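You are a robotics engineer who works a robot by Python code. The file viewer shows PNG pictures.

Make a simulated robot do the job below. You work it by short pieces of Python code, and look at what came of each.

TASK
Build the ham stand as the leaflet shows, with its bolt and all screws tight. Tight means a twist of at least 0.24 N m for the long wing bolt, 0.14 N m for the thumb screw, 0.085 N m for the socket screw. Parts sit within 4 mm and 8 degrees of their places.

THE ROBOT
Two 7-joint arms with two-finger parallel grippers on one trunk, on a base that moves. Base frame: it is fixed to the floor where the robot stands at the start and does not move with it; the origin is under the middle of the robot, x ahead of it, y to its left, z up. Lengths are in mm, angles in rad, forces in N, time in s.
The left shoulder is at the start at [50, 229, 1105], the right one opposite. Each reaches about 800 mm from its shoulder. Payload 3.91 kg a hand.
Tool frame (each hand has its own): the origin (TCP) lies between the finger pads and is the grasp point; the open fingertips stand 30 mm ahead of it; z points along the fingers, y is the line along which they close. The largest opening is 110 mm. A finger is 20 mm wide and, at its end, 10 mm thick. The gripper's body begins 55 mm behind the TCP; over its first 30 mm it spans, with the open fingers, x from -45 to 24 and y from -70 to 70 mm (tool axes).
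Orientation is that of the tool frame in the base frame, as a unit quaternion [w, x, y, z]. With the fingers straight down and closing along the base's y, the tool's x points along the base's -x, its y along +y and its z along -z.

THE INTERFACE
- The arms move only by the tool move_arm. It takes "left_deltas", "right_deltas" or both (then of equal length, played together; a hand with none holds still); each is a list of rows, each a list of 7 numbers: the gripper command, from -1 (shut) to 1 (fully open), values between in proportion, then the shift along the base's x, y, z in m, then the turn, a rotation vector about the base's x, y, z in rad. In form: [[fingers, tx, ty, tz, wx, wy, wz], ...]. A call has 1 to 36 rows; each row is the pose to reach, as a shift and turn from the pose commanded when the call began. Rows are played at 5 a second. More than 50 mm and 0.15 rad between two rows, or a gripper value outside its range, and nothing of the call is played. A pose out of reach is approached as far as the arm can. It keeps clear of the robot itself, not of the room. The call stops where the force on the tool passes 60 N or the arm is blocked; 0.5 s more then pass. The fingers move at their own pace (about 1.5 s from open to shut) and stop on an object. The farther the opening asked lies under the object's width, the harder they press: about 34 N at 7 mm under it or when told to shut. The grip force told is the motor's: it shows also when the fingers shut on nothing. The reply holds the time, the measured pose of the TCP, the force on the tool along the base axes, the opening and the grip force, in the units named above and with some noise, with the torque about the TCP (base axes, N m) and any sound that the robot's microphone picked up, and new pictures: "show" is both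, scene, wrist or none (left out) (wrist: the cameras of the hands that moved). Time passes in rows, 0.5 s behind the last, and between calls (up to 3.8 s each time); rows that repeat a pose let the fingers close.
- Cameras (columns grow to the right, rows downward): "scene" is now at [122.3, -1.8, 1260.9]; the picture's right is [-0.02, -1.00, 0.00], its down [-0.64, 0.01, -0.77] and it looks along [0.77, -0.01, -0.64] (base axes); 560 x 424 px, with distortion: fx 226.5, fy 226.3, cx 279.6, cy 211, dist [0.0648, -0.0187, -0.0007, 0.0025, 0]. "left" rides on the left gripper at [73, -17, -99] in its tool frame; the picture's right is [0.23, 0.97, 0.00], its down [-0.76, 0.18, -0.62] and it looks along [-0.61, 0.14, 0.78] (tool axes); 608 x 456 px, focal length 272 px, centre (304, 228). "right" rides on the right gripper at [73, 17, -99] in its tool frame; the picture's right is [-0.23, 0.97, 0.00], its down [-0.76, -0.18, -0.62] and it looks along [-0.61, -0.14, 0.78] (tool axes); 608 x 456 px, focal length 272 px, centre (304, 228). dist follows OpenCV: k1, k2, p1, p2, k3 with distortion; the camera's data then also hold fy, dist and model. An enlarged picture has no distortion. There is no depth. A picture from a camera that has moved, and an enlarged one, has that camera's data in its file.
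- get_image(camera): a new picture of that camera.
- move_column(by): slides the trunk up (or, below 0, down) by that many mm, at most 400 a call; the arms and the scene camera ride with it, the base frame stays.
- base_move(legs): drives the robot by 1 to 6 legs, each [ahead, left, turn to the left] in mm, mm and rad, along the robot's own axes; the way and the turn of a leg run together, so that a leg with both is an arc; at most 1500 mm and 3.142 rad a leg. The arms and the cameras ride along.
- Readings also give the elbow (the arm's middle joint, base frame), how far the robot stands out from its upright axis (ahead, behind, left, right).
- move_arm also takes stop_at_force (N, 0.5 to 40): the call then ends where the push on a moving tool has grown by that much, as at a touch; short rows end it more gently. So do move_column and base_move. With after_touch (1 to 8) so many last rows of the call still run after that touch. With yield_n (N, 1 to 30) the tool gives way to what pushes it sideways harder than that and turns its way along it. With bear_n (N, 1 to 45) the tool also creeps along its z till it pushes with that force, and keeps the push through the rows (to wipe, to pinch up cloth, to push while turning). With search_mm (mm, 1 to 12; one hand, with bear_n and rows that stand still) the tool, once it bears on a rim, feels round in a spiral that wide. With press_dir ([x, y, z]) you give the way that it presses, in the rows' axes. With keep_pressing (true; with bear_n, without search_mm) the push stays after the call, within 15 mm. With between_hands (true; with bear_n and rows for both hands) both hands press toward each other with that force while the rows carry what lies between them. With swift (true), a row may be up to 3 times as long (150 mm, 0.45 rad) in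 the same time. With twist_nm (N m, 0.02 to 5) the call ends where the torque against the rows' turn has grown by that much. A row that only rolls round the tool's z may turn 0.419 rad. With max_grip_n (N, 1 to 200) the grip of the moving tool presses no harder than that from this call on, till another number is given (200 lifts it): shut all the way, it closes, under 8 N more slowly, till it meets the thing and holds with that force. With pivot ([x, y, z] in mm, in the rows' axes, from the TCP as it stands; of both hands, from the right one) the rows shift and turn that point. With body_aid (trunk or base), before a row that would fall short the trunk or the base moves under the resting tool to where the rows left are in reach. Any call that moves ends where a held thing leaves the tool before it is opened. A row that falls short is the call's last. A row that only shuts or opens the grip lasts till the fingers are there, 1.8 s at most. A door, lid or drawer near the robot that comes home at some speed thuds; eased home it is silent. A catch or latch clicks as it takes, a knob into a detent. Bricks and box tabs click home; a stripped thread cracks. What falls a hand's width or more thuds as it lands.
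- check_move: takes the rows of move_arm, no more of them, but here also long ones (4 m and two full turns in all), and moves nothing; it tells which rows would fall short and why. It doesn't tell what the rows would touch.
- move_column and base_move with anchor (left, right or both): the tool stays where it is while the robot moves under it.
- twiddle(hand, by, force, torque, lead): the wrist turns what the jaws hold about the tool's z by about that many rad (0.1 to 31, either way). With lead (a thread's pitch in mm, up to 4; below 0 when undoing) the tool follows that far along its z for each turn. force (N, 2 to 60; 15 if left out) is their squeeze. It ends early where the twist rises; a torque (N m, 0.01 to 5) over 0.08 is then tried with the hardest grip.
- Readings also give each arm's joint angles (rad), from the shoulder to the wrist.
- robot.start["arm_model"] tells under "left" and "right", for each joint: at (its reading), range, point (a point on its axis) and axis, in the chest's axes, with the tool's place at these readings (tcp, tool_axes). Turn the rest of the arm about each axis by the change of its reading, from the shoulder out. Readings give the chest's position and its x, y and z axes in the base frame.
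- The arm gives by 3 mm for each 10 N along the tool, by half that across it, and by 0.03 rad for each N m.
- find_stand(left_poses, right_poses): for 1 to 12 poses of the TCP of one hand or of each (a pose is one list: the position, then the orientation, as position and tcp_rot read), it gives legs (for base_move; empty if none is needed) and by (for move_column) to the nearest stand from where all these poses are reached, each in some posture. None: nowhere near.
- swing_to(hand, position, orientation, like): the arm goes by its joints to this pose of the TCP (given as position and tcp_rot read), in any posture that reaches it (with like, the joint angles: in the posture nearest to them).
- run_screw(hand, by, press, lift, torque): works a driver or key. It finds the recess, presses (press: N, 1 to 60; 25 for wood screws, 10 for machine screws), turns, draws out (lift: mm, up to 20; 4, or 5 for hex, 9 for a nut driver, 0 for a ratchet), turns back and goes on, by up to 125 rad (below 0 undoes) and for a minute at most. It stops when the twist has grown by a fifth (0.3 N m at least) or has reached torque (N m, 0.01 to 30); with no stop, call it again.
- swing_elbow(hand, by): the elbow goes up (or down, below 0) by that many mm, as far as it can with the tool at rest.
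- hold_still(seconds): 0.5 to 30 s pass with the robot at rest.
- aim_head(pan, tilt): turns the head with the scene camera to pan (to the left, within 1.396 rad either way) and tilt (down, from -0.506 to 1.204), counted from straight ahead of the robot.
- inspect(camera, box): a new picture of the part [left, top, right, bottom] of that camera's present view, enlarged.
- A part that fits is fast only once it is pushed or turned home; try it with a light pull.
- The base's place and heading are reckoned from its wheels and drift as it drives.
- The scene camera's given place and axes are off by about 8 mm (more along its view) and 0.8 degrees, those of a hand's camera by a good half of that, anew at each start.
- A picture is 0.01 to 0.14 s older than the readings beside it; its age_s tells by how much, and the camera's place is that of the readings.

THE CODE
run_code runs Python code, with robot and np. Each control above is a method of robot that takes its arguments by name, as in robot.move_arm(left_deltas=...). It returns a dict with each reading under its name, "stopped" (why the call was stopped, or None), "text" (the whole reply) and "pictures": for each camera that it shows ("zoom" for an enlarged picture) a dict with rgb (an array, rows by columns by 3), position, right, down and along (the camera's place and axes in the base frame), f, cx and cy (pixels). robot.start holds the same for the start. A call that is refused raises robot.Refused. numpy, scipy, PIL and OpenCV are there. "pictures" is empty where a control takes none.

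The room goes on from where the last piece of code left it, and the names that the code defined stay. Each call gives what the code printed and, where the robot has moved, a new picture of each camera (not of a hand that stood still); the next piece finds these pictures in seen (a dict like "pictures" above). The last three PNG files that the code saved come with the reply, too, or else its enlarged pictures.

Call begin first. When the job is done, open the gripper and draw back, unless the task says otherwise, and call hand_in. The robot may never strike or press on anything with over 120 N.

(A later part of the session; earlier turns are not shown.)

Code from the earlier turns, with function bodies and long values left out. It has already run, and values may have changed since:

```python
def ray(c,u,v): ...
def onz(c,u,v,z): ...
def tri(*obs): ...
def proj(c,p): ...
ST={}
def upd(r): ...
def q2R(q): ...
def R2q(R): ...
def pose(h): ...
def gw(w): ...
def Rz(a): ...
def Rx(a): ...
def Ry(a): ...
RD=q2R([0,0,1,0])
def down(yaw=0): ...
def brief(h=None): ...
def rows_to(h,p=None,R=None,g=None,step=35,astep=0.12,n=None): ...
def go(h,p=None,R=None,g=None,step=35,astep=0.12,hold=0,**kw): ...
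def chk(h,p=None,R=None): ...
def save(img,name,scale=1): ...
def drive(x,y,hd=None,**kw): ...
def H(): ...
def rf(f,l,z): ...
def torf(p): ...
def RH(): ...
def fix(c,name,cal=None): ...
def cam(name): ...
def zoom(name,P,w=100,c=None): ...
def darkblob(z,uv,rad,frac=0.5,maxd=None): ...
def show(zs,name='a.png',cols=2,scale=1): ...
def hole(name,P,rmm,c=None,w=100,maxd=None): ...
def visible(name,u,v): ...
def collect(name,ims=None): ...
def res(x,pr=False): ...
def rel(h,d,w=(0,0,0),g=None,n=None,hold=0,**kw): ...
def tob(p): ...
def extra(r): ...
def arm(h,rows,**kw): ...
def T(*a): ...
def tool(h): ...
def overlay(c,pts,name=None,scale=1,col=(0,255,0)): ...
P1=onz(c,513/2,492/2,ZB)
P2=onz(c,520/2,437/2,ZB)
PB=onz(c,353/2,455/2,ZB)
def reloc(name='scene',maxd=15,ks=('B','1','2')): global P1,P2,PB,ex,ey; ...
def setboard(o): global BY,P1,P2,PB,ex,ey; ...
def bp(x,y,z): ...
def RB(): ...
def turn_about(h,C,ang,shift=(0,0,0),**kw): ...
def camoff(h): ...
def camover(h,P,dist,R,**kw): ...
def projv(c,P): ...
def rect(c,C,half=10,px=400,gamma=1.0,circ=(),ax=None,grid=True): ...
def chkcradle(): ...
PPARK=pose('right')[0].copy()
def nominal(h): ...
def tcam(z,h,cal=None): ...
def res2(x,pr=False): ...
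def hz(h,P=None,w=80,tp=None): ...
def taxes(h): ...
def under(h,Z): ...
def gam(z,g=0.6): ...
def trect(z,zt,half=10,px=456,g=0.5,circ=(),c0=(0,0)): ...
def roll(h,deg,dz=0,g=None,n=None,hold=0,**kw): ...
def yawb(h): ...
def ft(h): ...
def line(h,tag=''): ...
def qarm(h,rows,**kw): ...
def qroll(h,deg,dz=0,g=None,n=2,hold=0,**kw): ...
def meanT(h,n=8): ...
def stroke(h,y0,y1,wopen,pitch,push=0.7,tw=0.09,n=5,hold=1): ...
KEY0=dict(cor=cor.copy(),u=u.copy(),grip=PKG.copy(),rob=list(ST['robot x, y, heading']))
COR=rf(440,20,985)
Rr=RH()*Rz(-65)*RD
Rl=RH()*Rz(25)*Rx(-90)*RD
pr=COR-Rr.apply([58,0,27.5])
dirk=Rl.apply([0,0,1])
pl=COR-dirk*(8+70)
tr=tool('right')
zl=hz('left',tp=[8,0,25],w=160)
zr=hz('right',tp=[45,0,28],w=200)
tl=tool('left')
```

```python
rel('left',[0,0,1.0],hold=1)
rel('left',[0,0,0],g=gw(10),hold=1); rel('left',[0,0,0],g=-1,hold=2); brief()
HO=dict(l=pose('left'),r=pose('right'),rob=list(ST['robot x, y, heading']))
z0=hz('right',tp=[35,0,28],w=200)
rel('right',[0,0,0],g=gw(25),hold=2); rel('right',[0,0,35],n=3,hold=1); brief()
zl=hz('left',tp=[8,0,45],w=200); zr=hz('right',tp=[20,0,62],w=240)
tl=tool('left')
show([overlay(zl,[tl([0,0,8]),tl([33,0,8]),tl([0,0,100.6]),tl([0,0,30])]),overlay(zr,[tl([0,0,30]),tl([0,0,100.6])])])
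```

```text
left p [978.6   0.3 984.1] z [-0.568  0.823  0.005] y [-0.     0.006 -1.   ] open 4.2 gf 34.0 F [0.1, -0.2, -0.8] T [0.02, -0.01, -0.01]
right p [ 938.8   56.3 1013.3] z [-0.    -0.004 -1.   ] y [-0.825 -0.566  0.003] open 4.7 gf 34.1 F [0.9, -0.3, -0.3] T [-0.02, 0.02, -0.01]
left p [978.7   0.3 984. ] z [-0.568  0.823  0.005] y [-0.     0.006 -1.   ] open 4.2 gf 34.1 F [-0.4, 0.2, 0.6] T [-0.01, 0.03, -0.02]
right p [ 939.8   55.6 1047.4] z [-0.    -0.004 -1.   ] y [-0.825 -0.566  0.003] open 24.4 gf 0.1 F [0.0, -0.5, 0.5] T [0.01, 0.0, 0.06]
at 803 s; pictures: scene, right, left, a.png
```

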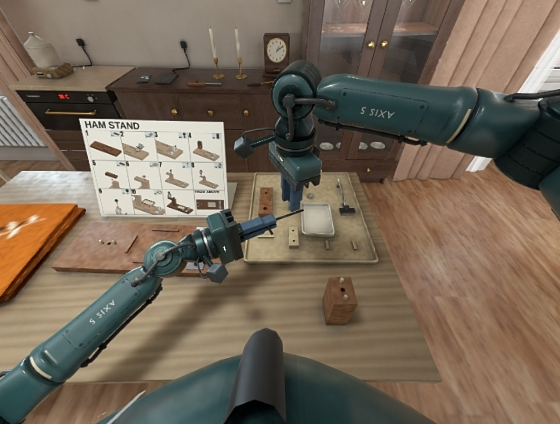

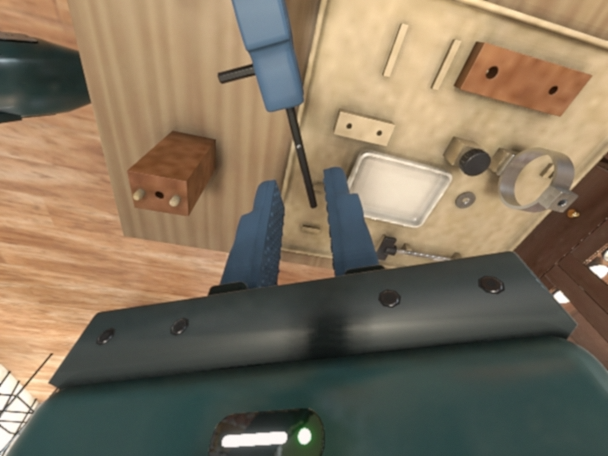

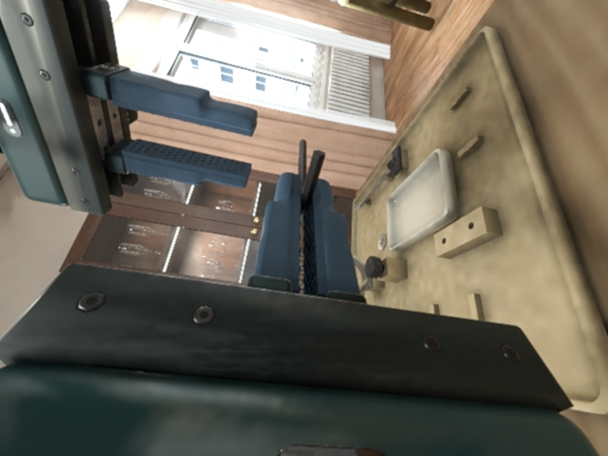

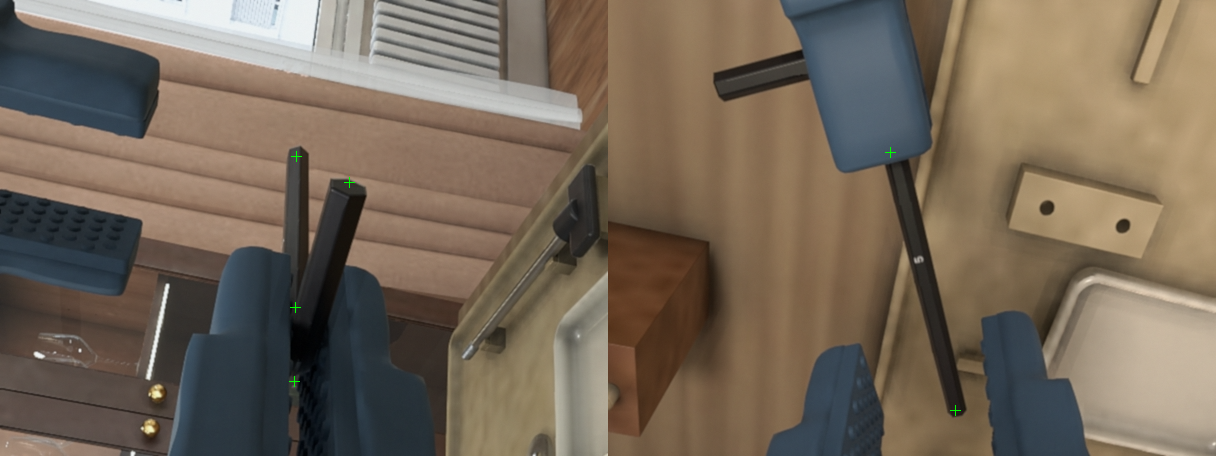

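```python
rel('right',[0,0,40]); go('right',rf(430,-200,1080),RH()*RD,g=1)
go('left',rf(430,170,1030),RH()*Rz(20)*RD)
ZH=818.0; KT=np.array([-0.4,0.3,101.0])
R=RB()*Rz(30)*RD
go('left',np.r_[P1[:2],ZH+101+40],R,hold=1); go('left',np.r_[P1[:2],ZH+101+15],R,hold=2); print(ST['left_joint angles'])
go('right',bp(400,-10,120),RB()*Rz(-15)*Rx(55)*RD,hold=2); brief()
zl=hz('left',tp=[0,0,112],w=50); zr=hz('right',P1+[0,0,18],70); zt=pose('left')[0][2]-ZH
show([gam(zl,0.6),gam(zr,0.6),trect(zl,zt,10,456,0.5,[(0,0,5)])],cols=3,scale=0.7); print(tob(zr['position']))
```

```text
[1.147, 0.829, -1.265, 1.82, -1.854, 1.628, -1.745]
left p [ 997.1 -187.   934.6] z [-0.003 -0.005 -1.   ] y [ 0.579 -0.815  0.003] open 4.2 gf 34.0 F [-0.7, -1.2, -0.2] T [0.0, -0.01, 0.01]
right p [941.3 -61.9 927.7] z [-0.136 -0.805 -0.578] y [-0.098 -0.569  0.816] open 110.0 gf 0.1 F [0.0, 0.6, 0.4] T [0.01, 0.04, 0.01]
[ 449.523 -105.153  193.788]
at 814 s; pictures: scene, right, left, a.png
```

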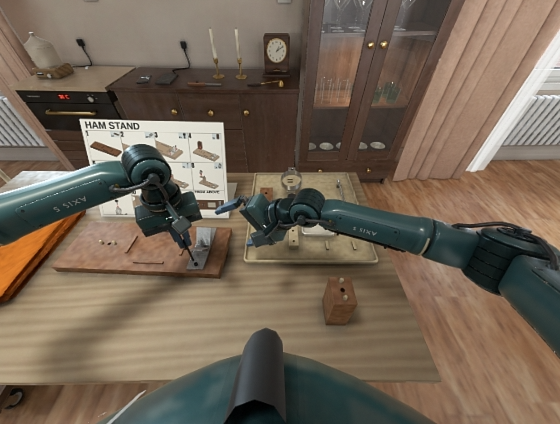

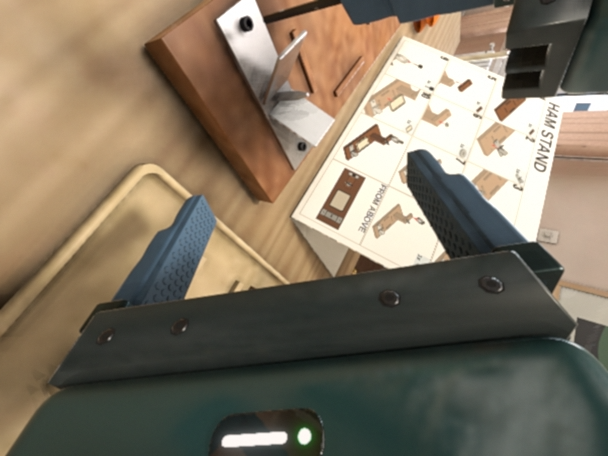

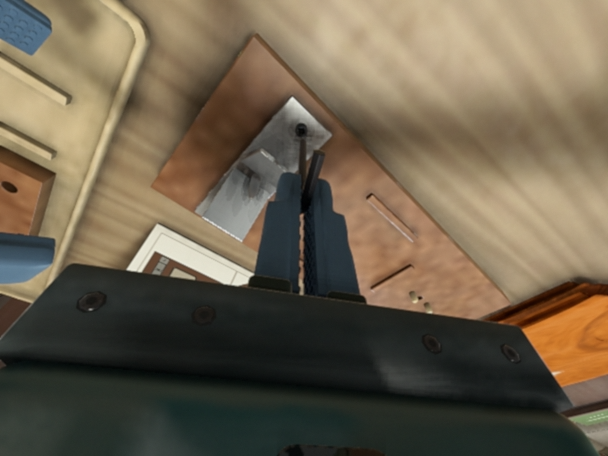

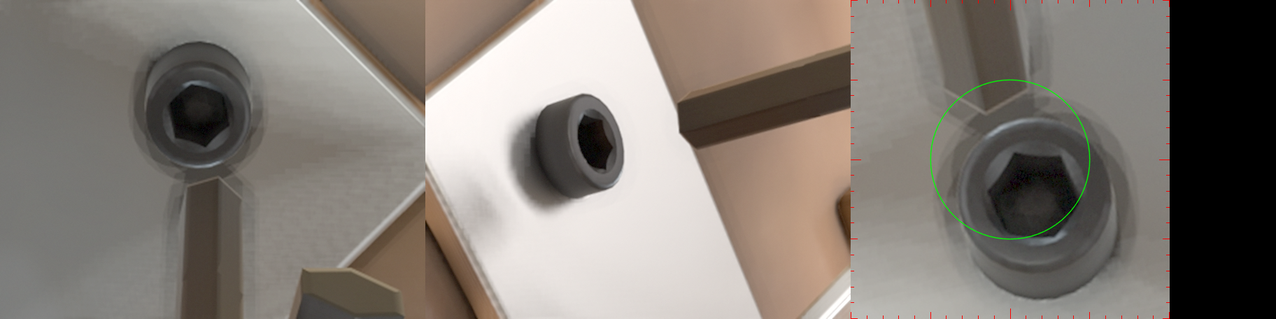

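```python
a,b=taxes('left'); rel('left',1.7*a-2.5*b+[0,0,-9],[0,0,np.radians(28)],n=5,hold=2); line('left')
def keyview(P):
    zl=hz('left',tp=[0,0,104],w=45); zr=hz('right',P+[0,0,14],60); zt=pose('left')[0][2]-ZH
    show([gam(zr,0.6),trect(zl,zt,8,456,0.5,[(0,0,5)]),trect(zl,101,8,456,0.5,[(0,0,2.9)])],cols=3,scale=0.75); print('gap',zt-101)
    return zl,zr
zl,zr=keyview(P1)
```

```text
yaw 58.4 [ 998.1 -184.1  924.5] open 4.2 F [ 0.5 -1.   0.1] T [-0.01 -0.04  0.03]
gap 5.5
at 816 s; pictures: scene, left, a.png
```

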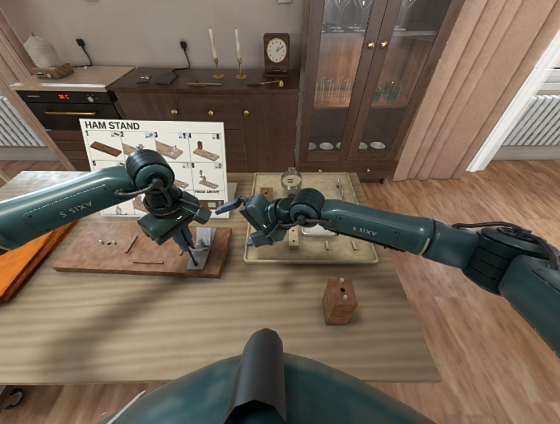

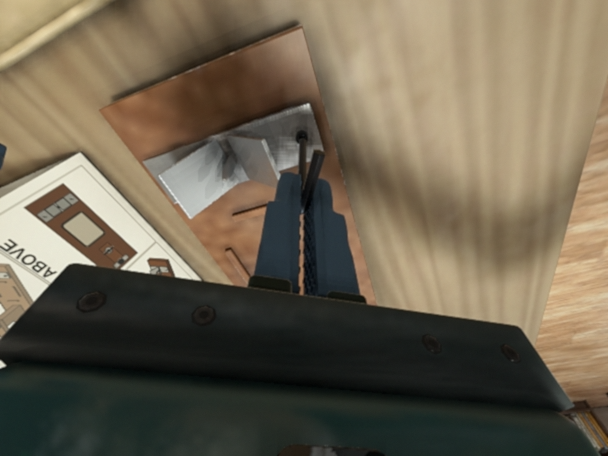

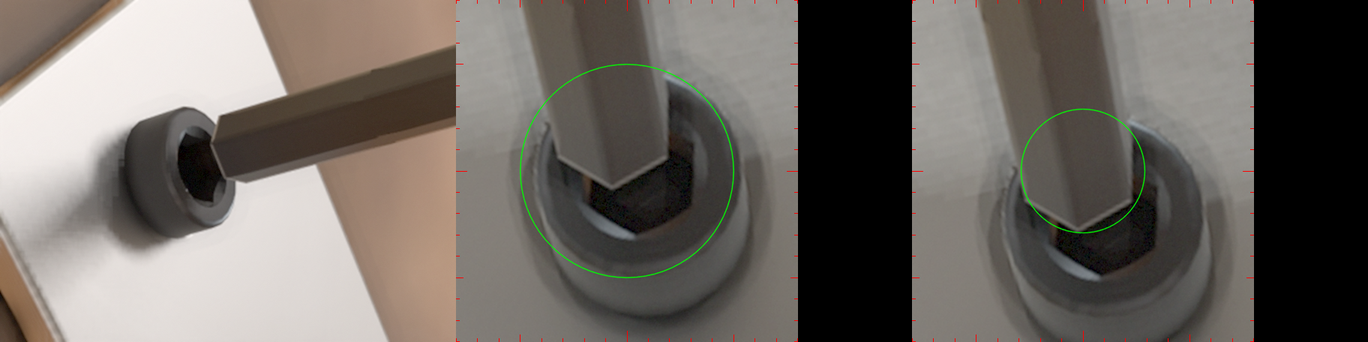

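```python
a,b=taxes('left'); rel('left',0.7*a-0.1*b,hold=1)
r=rel('left',[0,0,-12],n=24,stop_at_force=4); line('left')
zl,zr=keyview(P1)
```

```text
>> ["stopped in row 20 (left hand): the force on the tool changed by as much as was asked; the commanded pose now lies on the row's line, as far along as the tool got"]
STOP: stopped in row 20 (left hand): the force on the tool changed by as much as was asked; the commanded pose now lies on the row's line, as far along as the tool got
 yaw 58.2 [ 997.8 -182.7  917.9] open 4.2 F [-0.1  0.3  0.7] T [-0.01 -0.02  0.02]
gap -1.1000000000000227
at 821 s; pictures: scene, left, a.png
```

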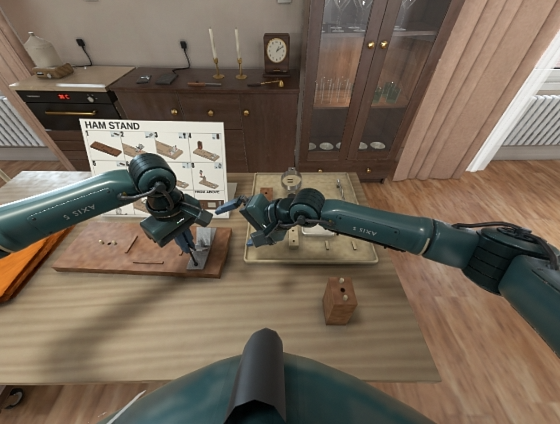

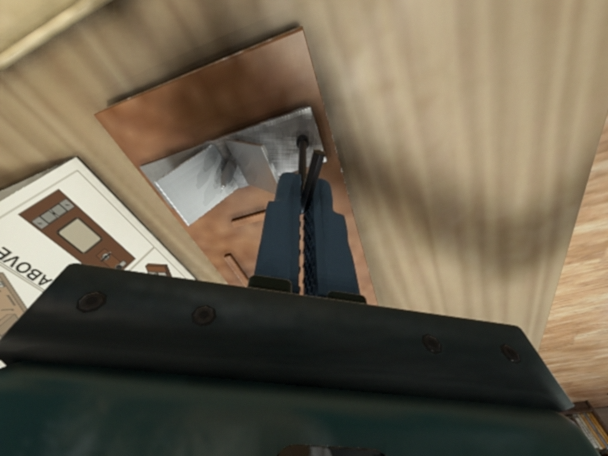

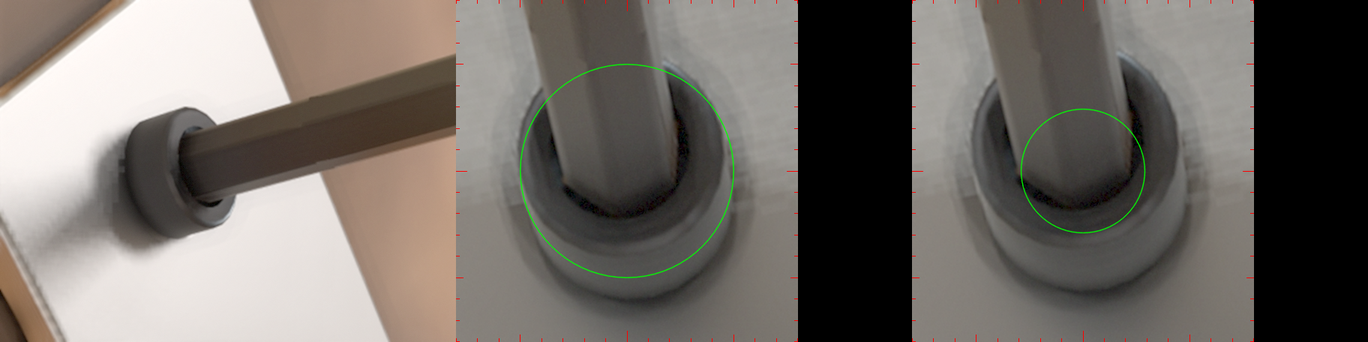

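```python
rel('left',[0,0,-1.0],hold=2); print(meanT('left',8))
for i in range(12):
    r=qroll('left',-2.5,n=2,hold=0,twist_nm=0.25); t0=ft('left')[1][2]; m,s=meanT('left',5); print('yaw %.1f'%yawb('left'),t0,m,round(s,3),r['stopped'],ST['left_opening'],extra(r))
    if m[5]>0.15 or r['stopped']: break
zl,zr=keyview(P1)
```

```text
(array([-0.012, -0.138,  2.5  , -0.   , -0.006,  0.001]), np.float64(0.009591255783264254))
yaw 55.9 0.02 [ 0.04   0.1    2.2   -0.006 -0.01   0.006] 0.004 None 4.2 ["left joints allow a turn about the tool's z of: [1.745, -4.538]"]
yaw 53.2 -0.02 [-0.    -0.02   2.5    0.008 -0.008  0.004] 0.008 None 4.2 ["left joints allow a turn about the tool's z of: [1.571, -4.538]"]
yaw 51.1 0.04 [-0.    -0.12   2.88   0.004 -0.006  0.006] 0.01 None 4.2 ["left joints allow a turn about the tool's z of: [1.571, -4.538]"]
yaw 48.4 0.08 [ 0.26  -0.52   3.04  -0.006 -0.028  0.098] 0.014 None 4.2 ["left joints allow a turn about the tool's z of: [1.571, -4.538]"]
yaw 45.8 0.18 [ 1.04   0.24   2.76   0.    -0.104  0.12 ] 0.012 None 4.2 ["left joints allow a turn about the tool's z of: [1.571, -4.712]"]
yaw 43.5 0.22 [ 1.68   0.1    2.74   0.    -0.122  0.126] 0.019 None 4.6 ["left joints allow a turn about the tool's z of: [1.396, -4.712]"]
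yaw 41.1 0.23 [ 1.56   0.2    2.88   0.006 -0.136  0.112] 0.003 None 4.3 ["left joints allow a turn about the tool's z of: [1.396, -4.712]"]
yaw 38.7 0.23 [ 1.48  -0.14   2.58  -0.002 -0.084  0.166] 0.007 None 4.5 ["left joints allow a turn about the tool's z of: [1.396, -4.712]"]
gap -1.5
at 851 s; pictures: scene, left, a.png
```

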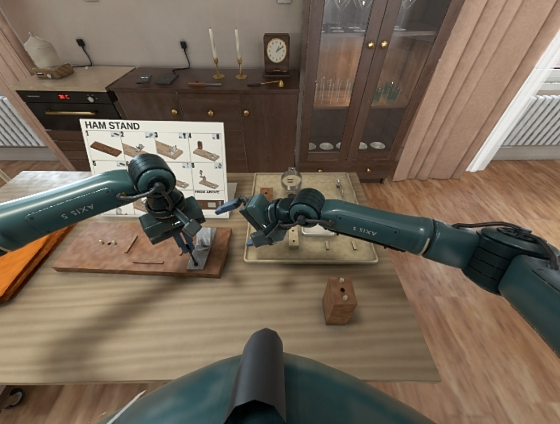

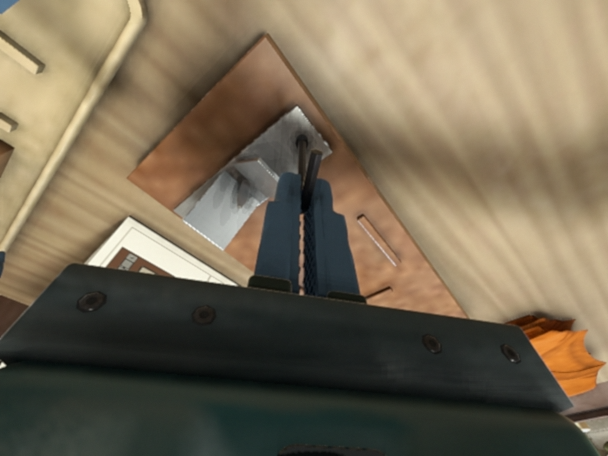

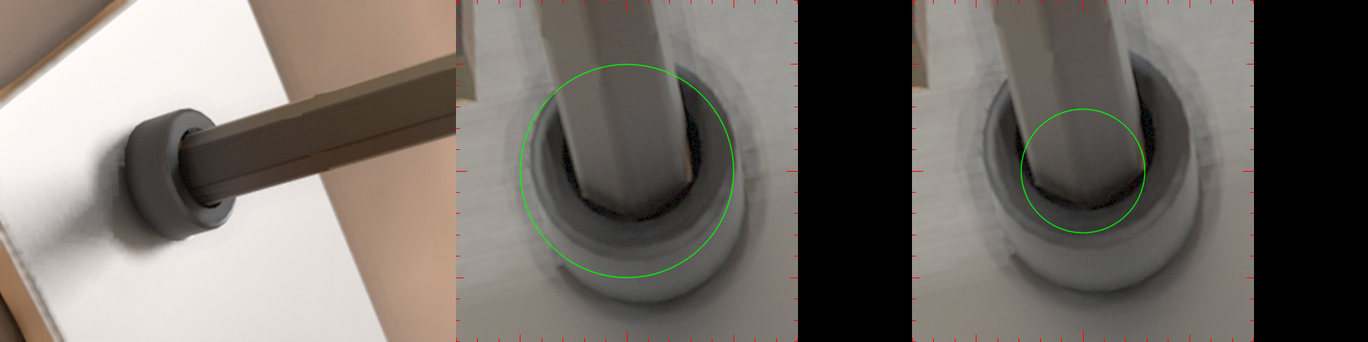

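```python
qroll('left',4,n=2,hold=2); print(meanT('left',4))
rel('left',[0,0,15],n=10,stop_at_force=8); rel('left',[0,0,45],n=3); line('left')
off=pose('left')[0][:2]-P1[:2]
R=RB()*Rz(70)*RD
go('left',np.r_[P2[:2]+off,980],R,hold=1); go('left',np.r_[P2[:2]+off,ZH+101+16],R,hold=2,stop_at_force=4); line('left'); print(ST['left_joint angles'])
go('right',bp(405,75,120),RB()*Rz(-15)*Rx(55)*RD,hold=2)
zl,zr=keyview(P2); print(tob(zr['position']))
```

```text
(array([ 0.25 ,  0.025,  2.625, -0.022,  0.007, -0.003]), np.float64(0.00414578098794425))
 yaw 42.1 [ 998.6 -182.8  975.4] open 4.3 F [ 1.1 -0.3 -0.7] T [ 0.01 -0.01  0.01]
 yaw 70.2 [ 883.4 -195.   934.5] open 4.3 F [-0.5  1.   0. ] T [-0.01  0.01  0.  ]
[1.253, 0.539, -1.26, 1.248, -1.874, 1.618, -1.326]
gap 15.899999999999977
[456.002 -15.561 192.617]
at 863 s; pictures: scene, right, left, a.png
```

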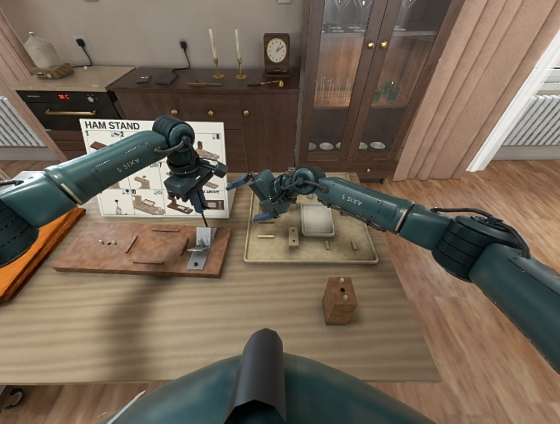

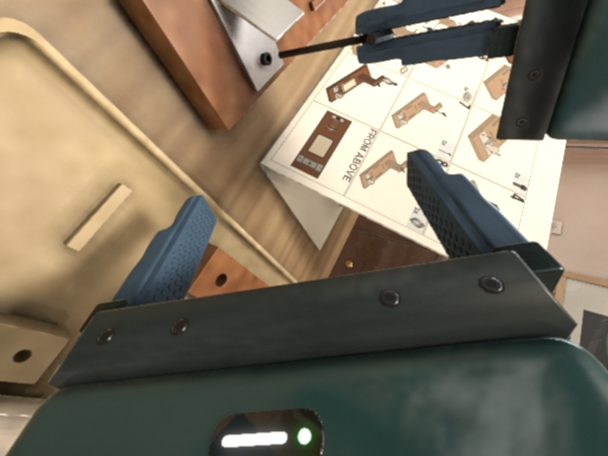

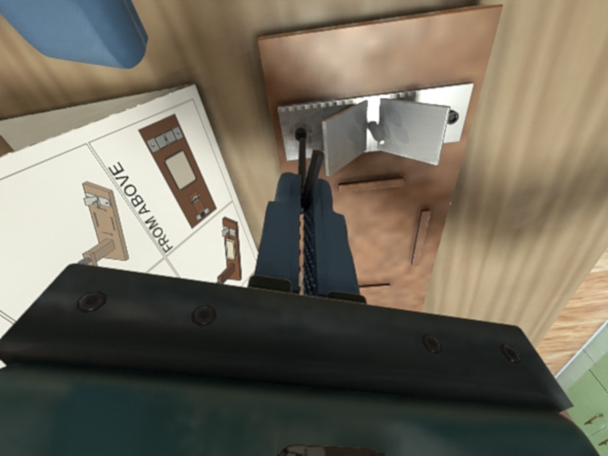

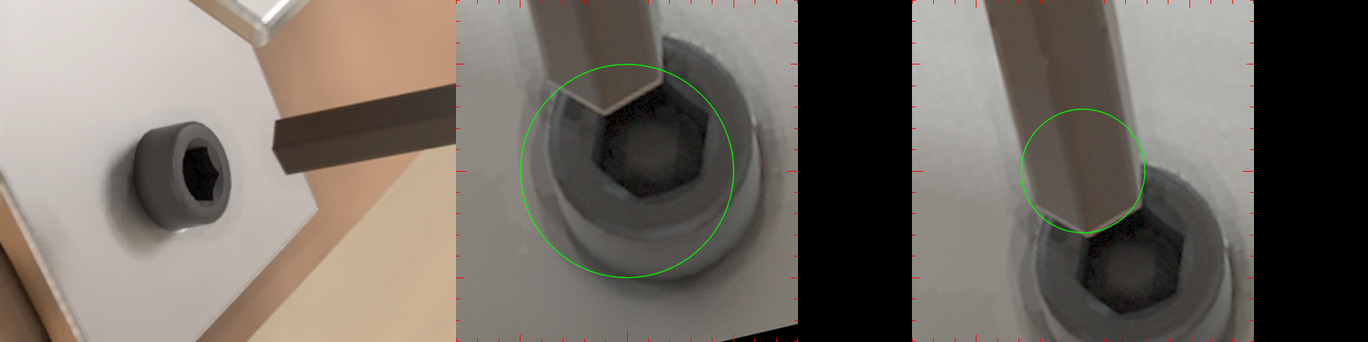

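```python
a,b=taxes('left'); rel('left',0.85*a+1.4*b+[0,0,-10],[0,0,np.radians(-9)],n=5,hold=2); line('left')
zl,zr=keyview(P2)
```

```text
yaw 61.1 [ 882.5 -195.   923.8] open 4.3 F [-0.9  0.7  0.7] T [ 0.01 -0.03  0.01]
gap 4.7999999999999545
at 864 s; pictures: scene, left, a.png
```

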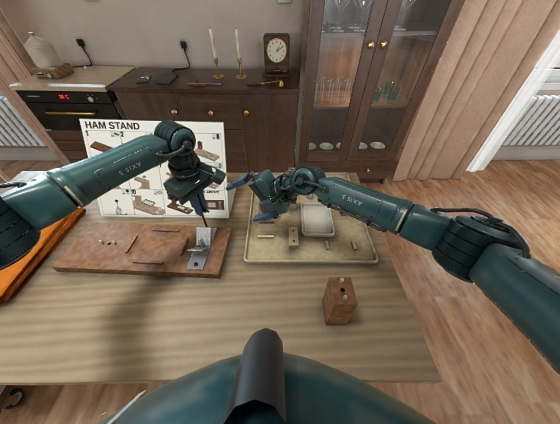

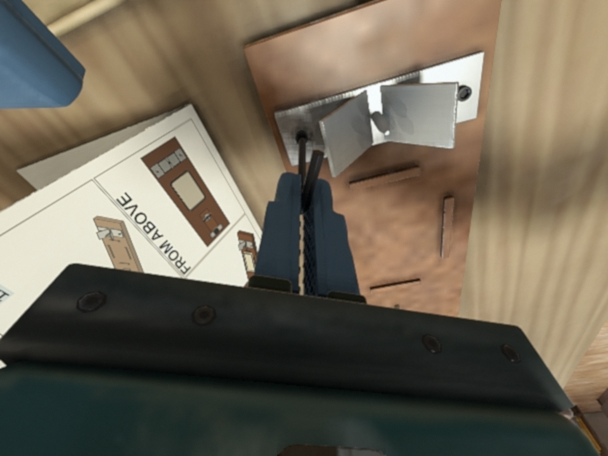

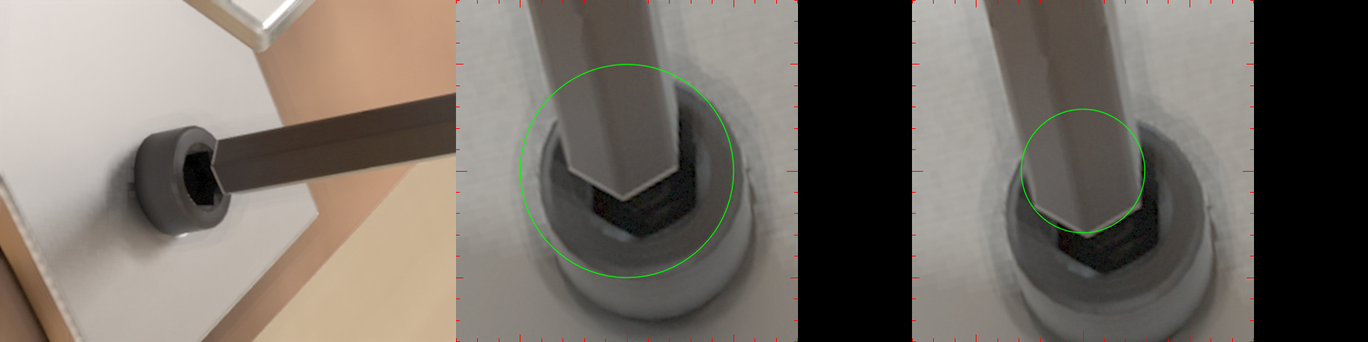

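```python
a,b=taxes('left'); rel('left',0.45*a-0.1*b,hold=1)
r=rel('left',[0,0,-12],n=24,stop_at_force=4); line('left')
zl,zr=keyview(P2)
if pose('left')[0][2]<919:
    rel('left',[0,0,-1.0],hold=2); print(meanT('left',6))
    for i in range(14):
        r=qroll('left',-2.5,n=2,hold=0,twist_nm=0.25); t0=ft('left')[1][2]; m,s=meanT('left',5); print('yaw %.1f'%yawb('left'),t0,m,round(s,3),r['stopped'],ST['left_opening'],[l for l in extra(r) if 'allow' not in l])
        if m[5]>0.15 or (t0>0.2 and m[5]>0.12) or r['stopped']: break
    zl,zr=keyview(P2)
```

```text
>> ["stopped in row 20 (left hand): the force on the tool changed by as much as was asked; the commanded pose now lies on the row's line, as far along as the tool got"]
STOP: stopped in row 20 (left hand): the force on the tool changed by as much as was asked; the commanded pose now lies on the row's line, as far along as the tool got
 yaw 61.1 [ 883.1 -193.7  917.6] open 4.3 F [ 0.  -0.1 -0.5] T [ 0.03 -0.02  0.  ]
gap -1.3999999999999773
(array([ 0.233, -0.233,  2.6  , -0.027,  0.015, -0.002]), np.float64(0.007232898092384189))
yaw 58.5 -0.02 [-0.1    1.54   2.38   0.122  0.02   0.006] 0.011 None 4.3 []
yaw 56.1 0.03 [-0.02   1.5    2.58   0.12   0.042  0.004] 0.007 None 4.3 []
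yaw 53.8 0.08 [ 1.04   1.08   3.12   0.104 -0.052  0.05 ] 0.01 None 4.3 []
yaw 51.4 0.19 [ 1.26   0.66   3.32   0.02  -0.056  0.146] 0.012 None 4.3 []
yaw 48.8 0.18 [ 0.04   0.66   3.26  -0.014  0.024  0.124] 0.009 None 4.3 []
yaw 46.3 0.19 [ 1.26   1.06   3.52   0.038 -0.1    0.134] 0.008 None 4.3 []
yaw 44.0 0.18 [ 1.32   1.16   3.62   0.014 -0.058  0.15 ] 0.012 None 4.2 []
yaw 41.4 0.21 [ 0.82   0.96   3.08   0.014 -0.072  0.148] 0.01 None 4.2 []
gap -2.0
at 898 s; pictures: scene, left, a.png
```

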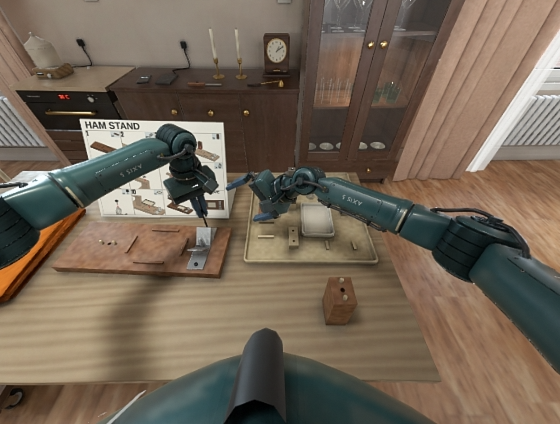

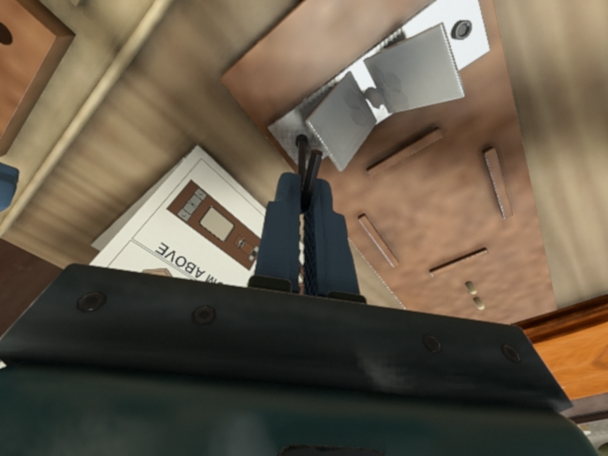

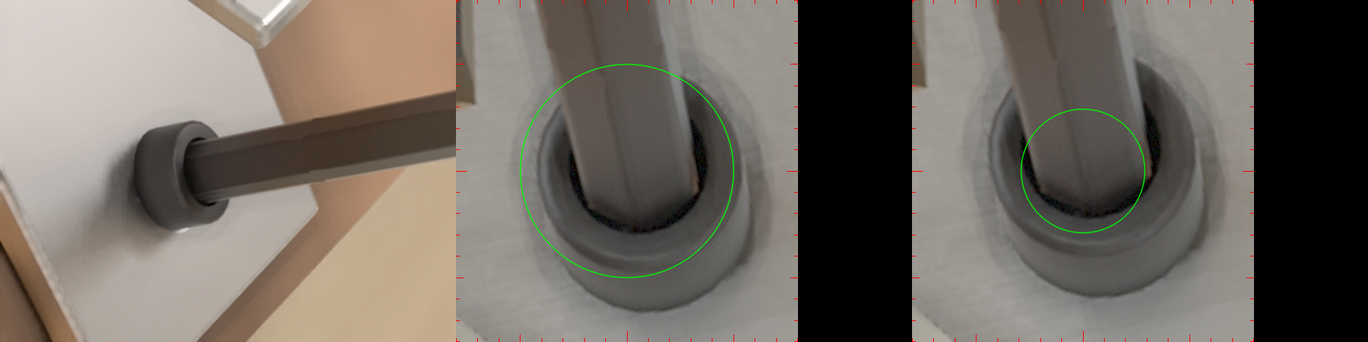

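```python
qroll('left',4,n=2,hold=2)
rel('left',[0,0,20],n=10,stop_at_force=8,hold=2); line('left')
zl,zr=keyview(P2)
```

```text
yaw 45.0 [ 882.7 -194.8  936.4] open 4.2 F [ 0.   0.4 -0.4] T [ 0.01 -0.02  0.  ]
gap 17.399999999999977
at 902 s; pictures: scene, left, a.png
```

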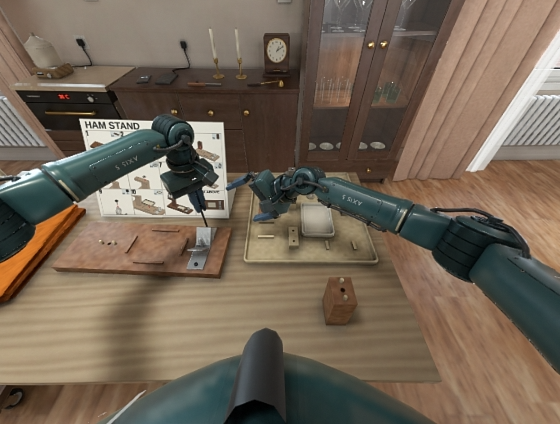

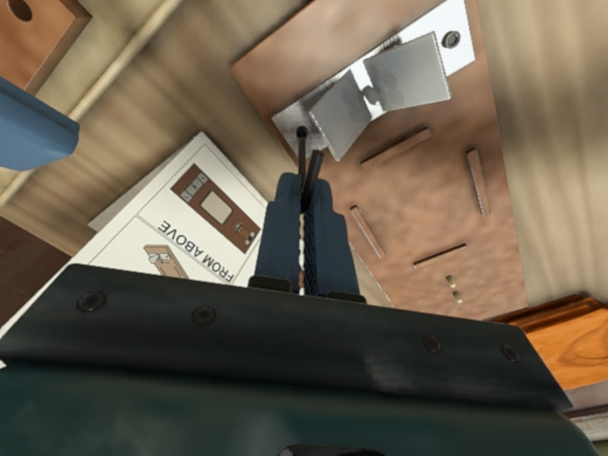

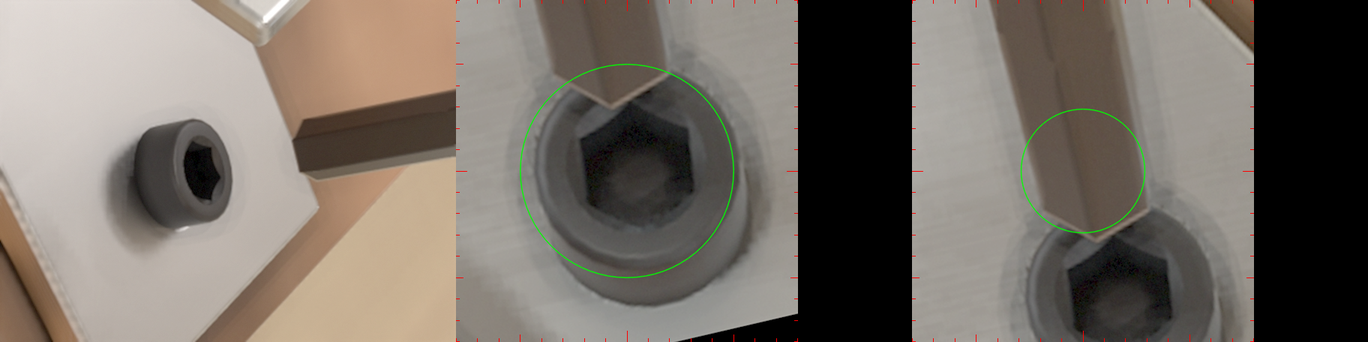

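```python
rel('left',[0,0,60],n=3)
go('right',rf(450,-200,1080),RH()*RD,g=gw(25))
go('left',rf(440,190,1030),RH()*Rz(20)*RD)
go('left',HO['l'][0],HO['l'][1],hold=2)
go('right',HO['r'][0]+[0,0,70],HO['r'][1]); go('right',HO['r'][0]+[0,0,14],HO['r'][1],hold=2); brief()
zl=hz('left',tp=[0,0,65],w=120); zr=hz('right',tp=[15,0,42],w=200)
tr=tool('right')
show([overlay(zl,[tr([0,0,41.5]),tr([0,0,30])]),trect(zr,41.5,45,456,0.8,c0=(10,0))])
```

```text
left p [977.5   0.8 984.5] z [-0.565  0.825  0.009] y [-0.    0.01 -1.  ] open 4.2 gf 33.6 F [-1.2, 0.3, -0.5] T [0.01, 0.01, 0.01]
right p [ 939.1   56.9 1026.1] z [-0.005 -0.004 -1.   ] y [-0.826 -0.564  0.006] open 25.3 gf 0.1 F [0.9, 0.3, 0.9] T [-0.01, 0.02, -0.01]
at 913 s; pictures: scene, right, left, a.png
```

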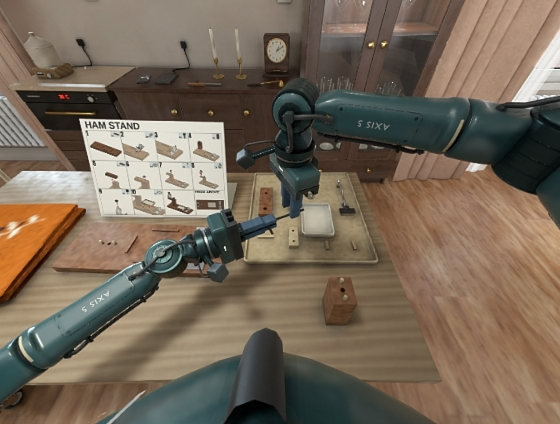

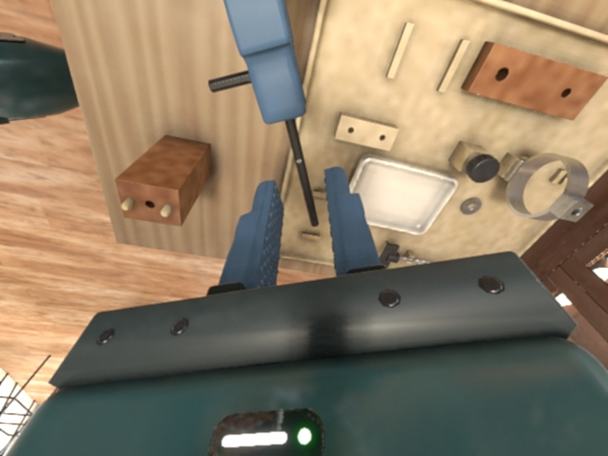

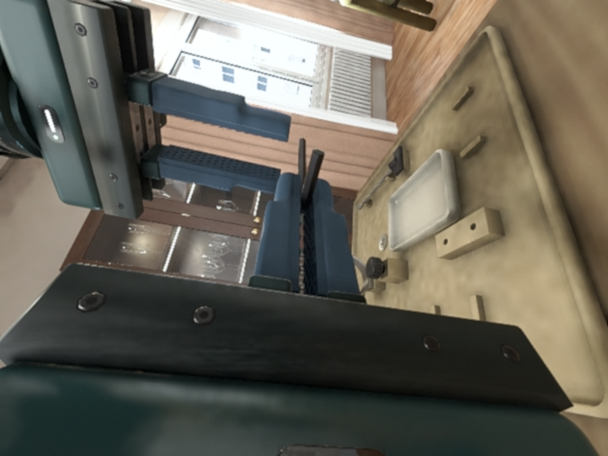

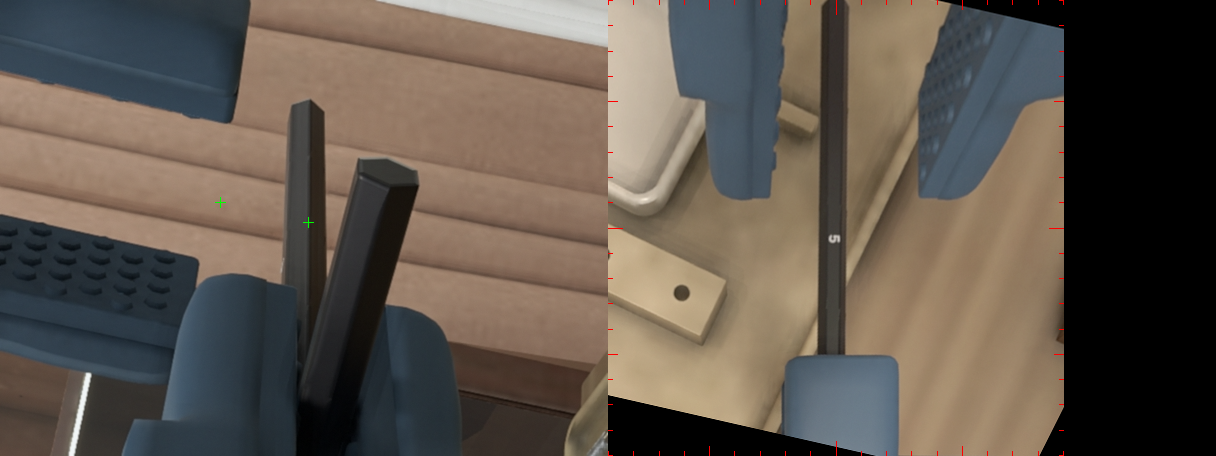

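```python
a,b=taxes('right')
rel('right',-0.4*a+[0,0,-14.6],n=3,hold=2,stop_at_force=4)
rel('right',[0,0,0],g=gw(10),hold=1); rel('right',[0,0,0],g=-1,hold=2); brief()
assert 3<ST['right_opening']<7
rel('left',[0,0,0],g=gw(30),hold=2); rel('left',-dirk*90,n=5); brief('right')
go('left',rf(380,330,1020),RH()*RD,g=1)
go('right',KEY0['tcp']+[0,0,150],KEY0['R']); go('right',KEY0['tcp']+[0,0,20],KEY0['R'],hold=2)
z=hz('right',tp=[20,0,40],w=260); save(gam(z,0.8),'a.png')
```

```text
left p [977.3   0.7 984.4] z [-0.57   0.822  0.007] y [ 0.     0.009 -1.   ] open 4.2 gf 34.4 F [-0.3, -1.9, -0.4] T [-0.01, -0.03, 0.12]
right p [ 938.5   55.3 1012.3] z [-0.003 -0.005 -1.   ] y [-0.826 -0.564  0.005] open 4.3 gf 33.7 F [0.2, 1.7, -0.1] T [0.02, -0.01, -0.03]
right p [ 938.3   55.4 1012.3] z [-0.003 -0.005 -1.   ] y [-0.826 -0.564  0.005] open 4.3 gf 33.8 F [0.1, -0.3, -0.1] T [-0.01, -0.02, -0.02]
at 927 s; pictures: scene, right, left, a.png
```

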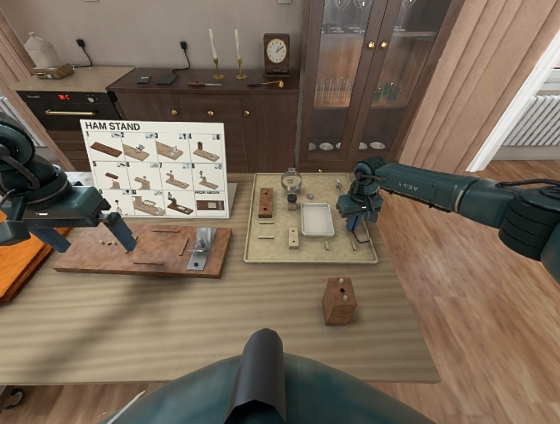

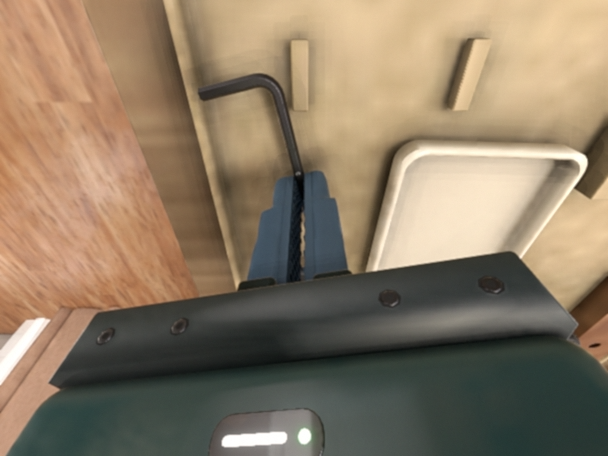

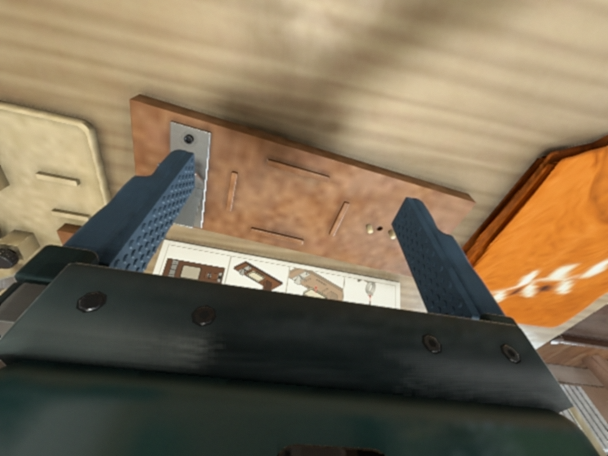

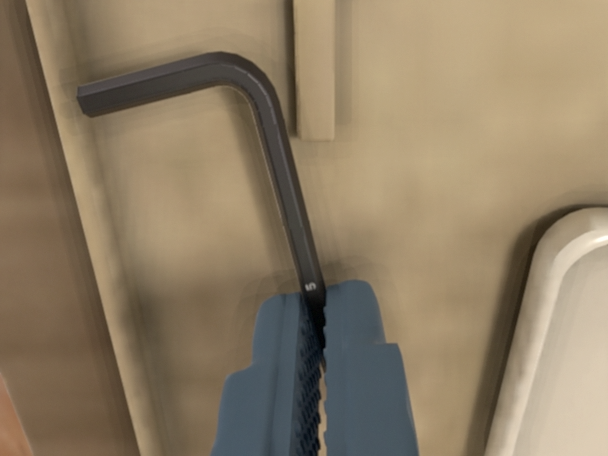

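```python
a,b=taxes('right'); rel('right',1.0*a+[0,0,-12],n=3,stop_at_force=4)
r=rel('right',[0,0,-12],n=24,stop_at_force=3); brief('right')
rel('right',[0,0,0],g=gw(14),hold=2); rel('right',[0,0,60],n=4,hold=1)
z=hz('right',tp=[20,0,88],w=200); save(gam(z,0.8),'a.png',0.7)
go('right',rf(480,-200,1000),RH()*RD,g=gw(80)); go('right',np.r_[PPARK[:2],985],RH()*RD,hold=2)
z=hz('right',tp=[0,0,85],w=160); zt=pose('right')[0][2]-902
save(trect(z,zt,40,456,0.8),'b.png')
```

```text
>> ["stopped in row 19 (right hand): the force on the tool changed by as much as was asked; the commanded pose now lies on the row's line, as far along as the tool got"]
STOP: stopped in row 19 (right hand): the force on the tool changed by as much as was asked; the commanded pose now lies on the row's line, as far along as the tool got
right p [798.8 236.3 816.3] z [-0.004  0.009 -1.   ] y [ 0.362 -0.932 -0.01 ] open 4.3 gf 34.6 F [-0.9, 0.4, 0.3] T [0.01, -0.05, -0.01]
STOPPED stopped in row 19 (right hand): the force on the tool changed by as much as was asked; the commanded pose now lies on the row's line, as far along as the tool got
at 938 s; pictures: scene, right, a.png, b.png
```

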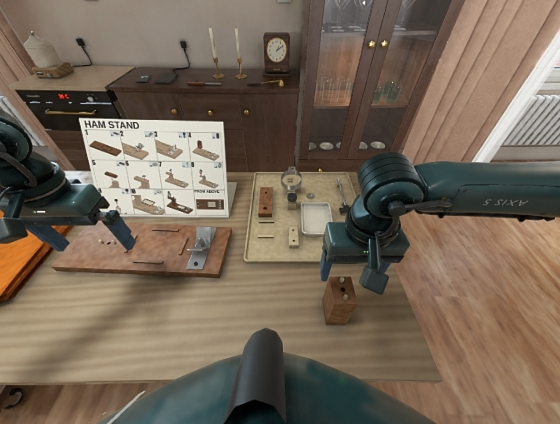

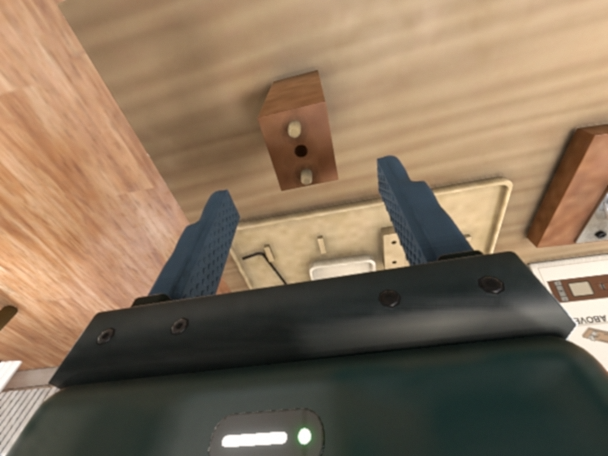

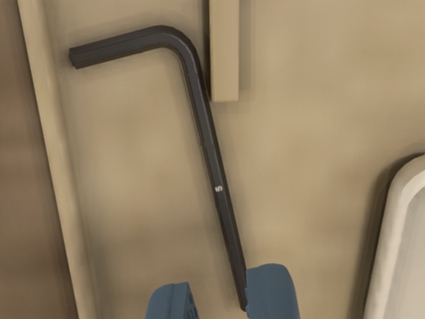

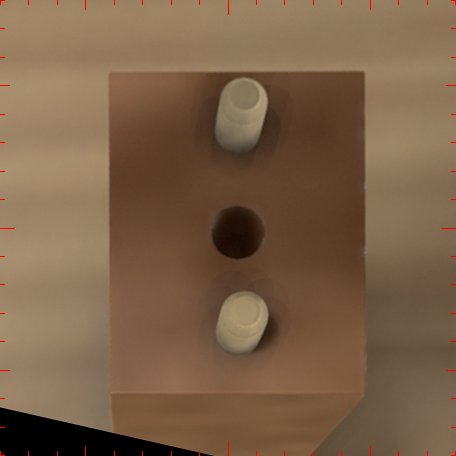

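```python
a,b=taxes('right'); rel('right',1.6*a-0.7*b+[0,0,-50],n=3,g=gw(62)); rel('right',[0,0,-41],n=3,stop_at_force=6,hold=1)
rel('right',[0,0,0],g=gw(50),hold=1); rel('right',[0,0,0],g=-1,hold=2); brief('right'); ZPG=pose('right')[0][2]
rel('right',[0,0,60],n=4); go('right',rf(380,-200,1060),RH()*RD)
r=upd(robot.base_move(legs=[[0,520,0]])); print(extra(r),ST['robot x, y, heading'])
r=upd(robot.aim_head(pan=0,tilt=0.8))
z=hz('right',tp=[10,0,50],w=260); save(gam(z,0.8),'a.png')
c=cam('scene'); print(proj(c,PB),torf(PB)); save(zoom('scene',bp(40,0,0),120,c)['rgb'],'b.png')
```

```text
right p [1054.6  180.8  892.9] z [ 0.002 -0.002 -1.   ] y [ 0.161 -0.987  0.002] open 45.8 gf 34.1 F [0.4, 0.5, 0.1] T [-0.03, 0.0, -0.02]
[] [1485.3, -419.0, -2.981]
[289.111 242.063] [519.967 -42.679 806.5  ]
at 952 s; pictures: scene, right, left, a.png, b.png
```

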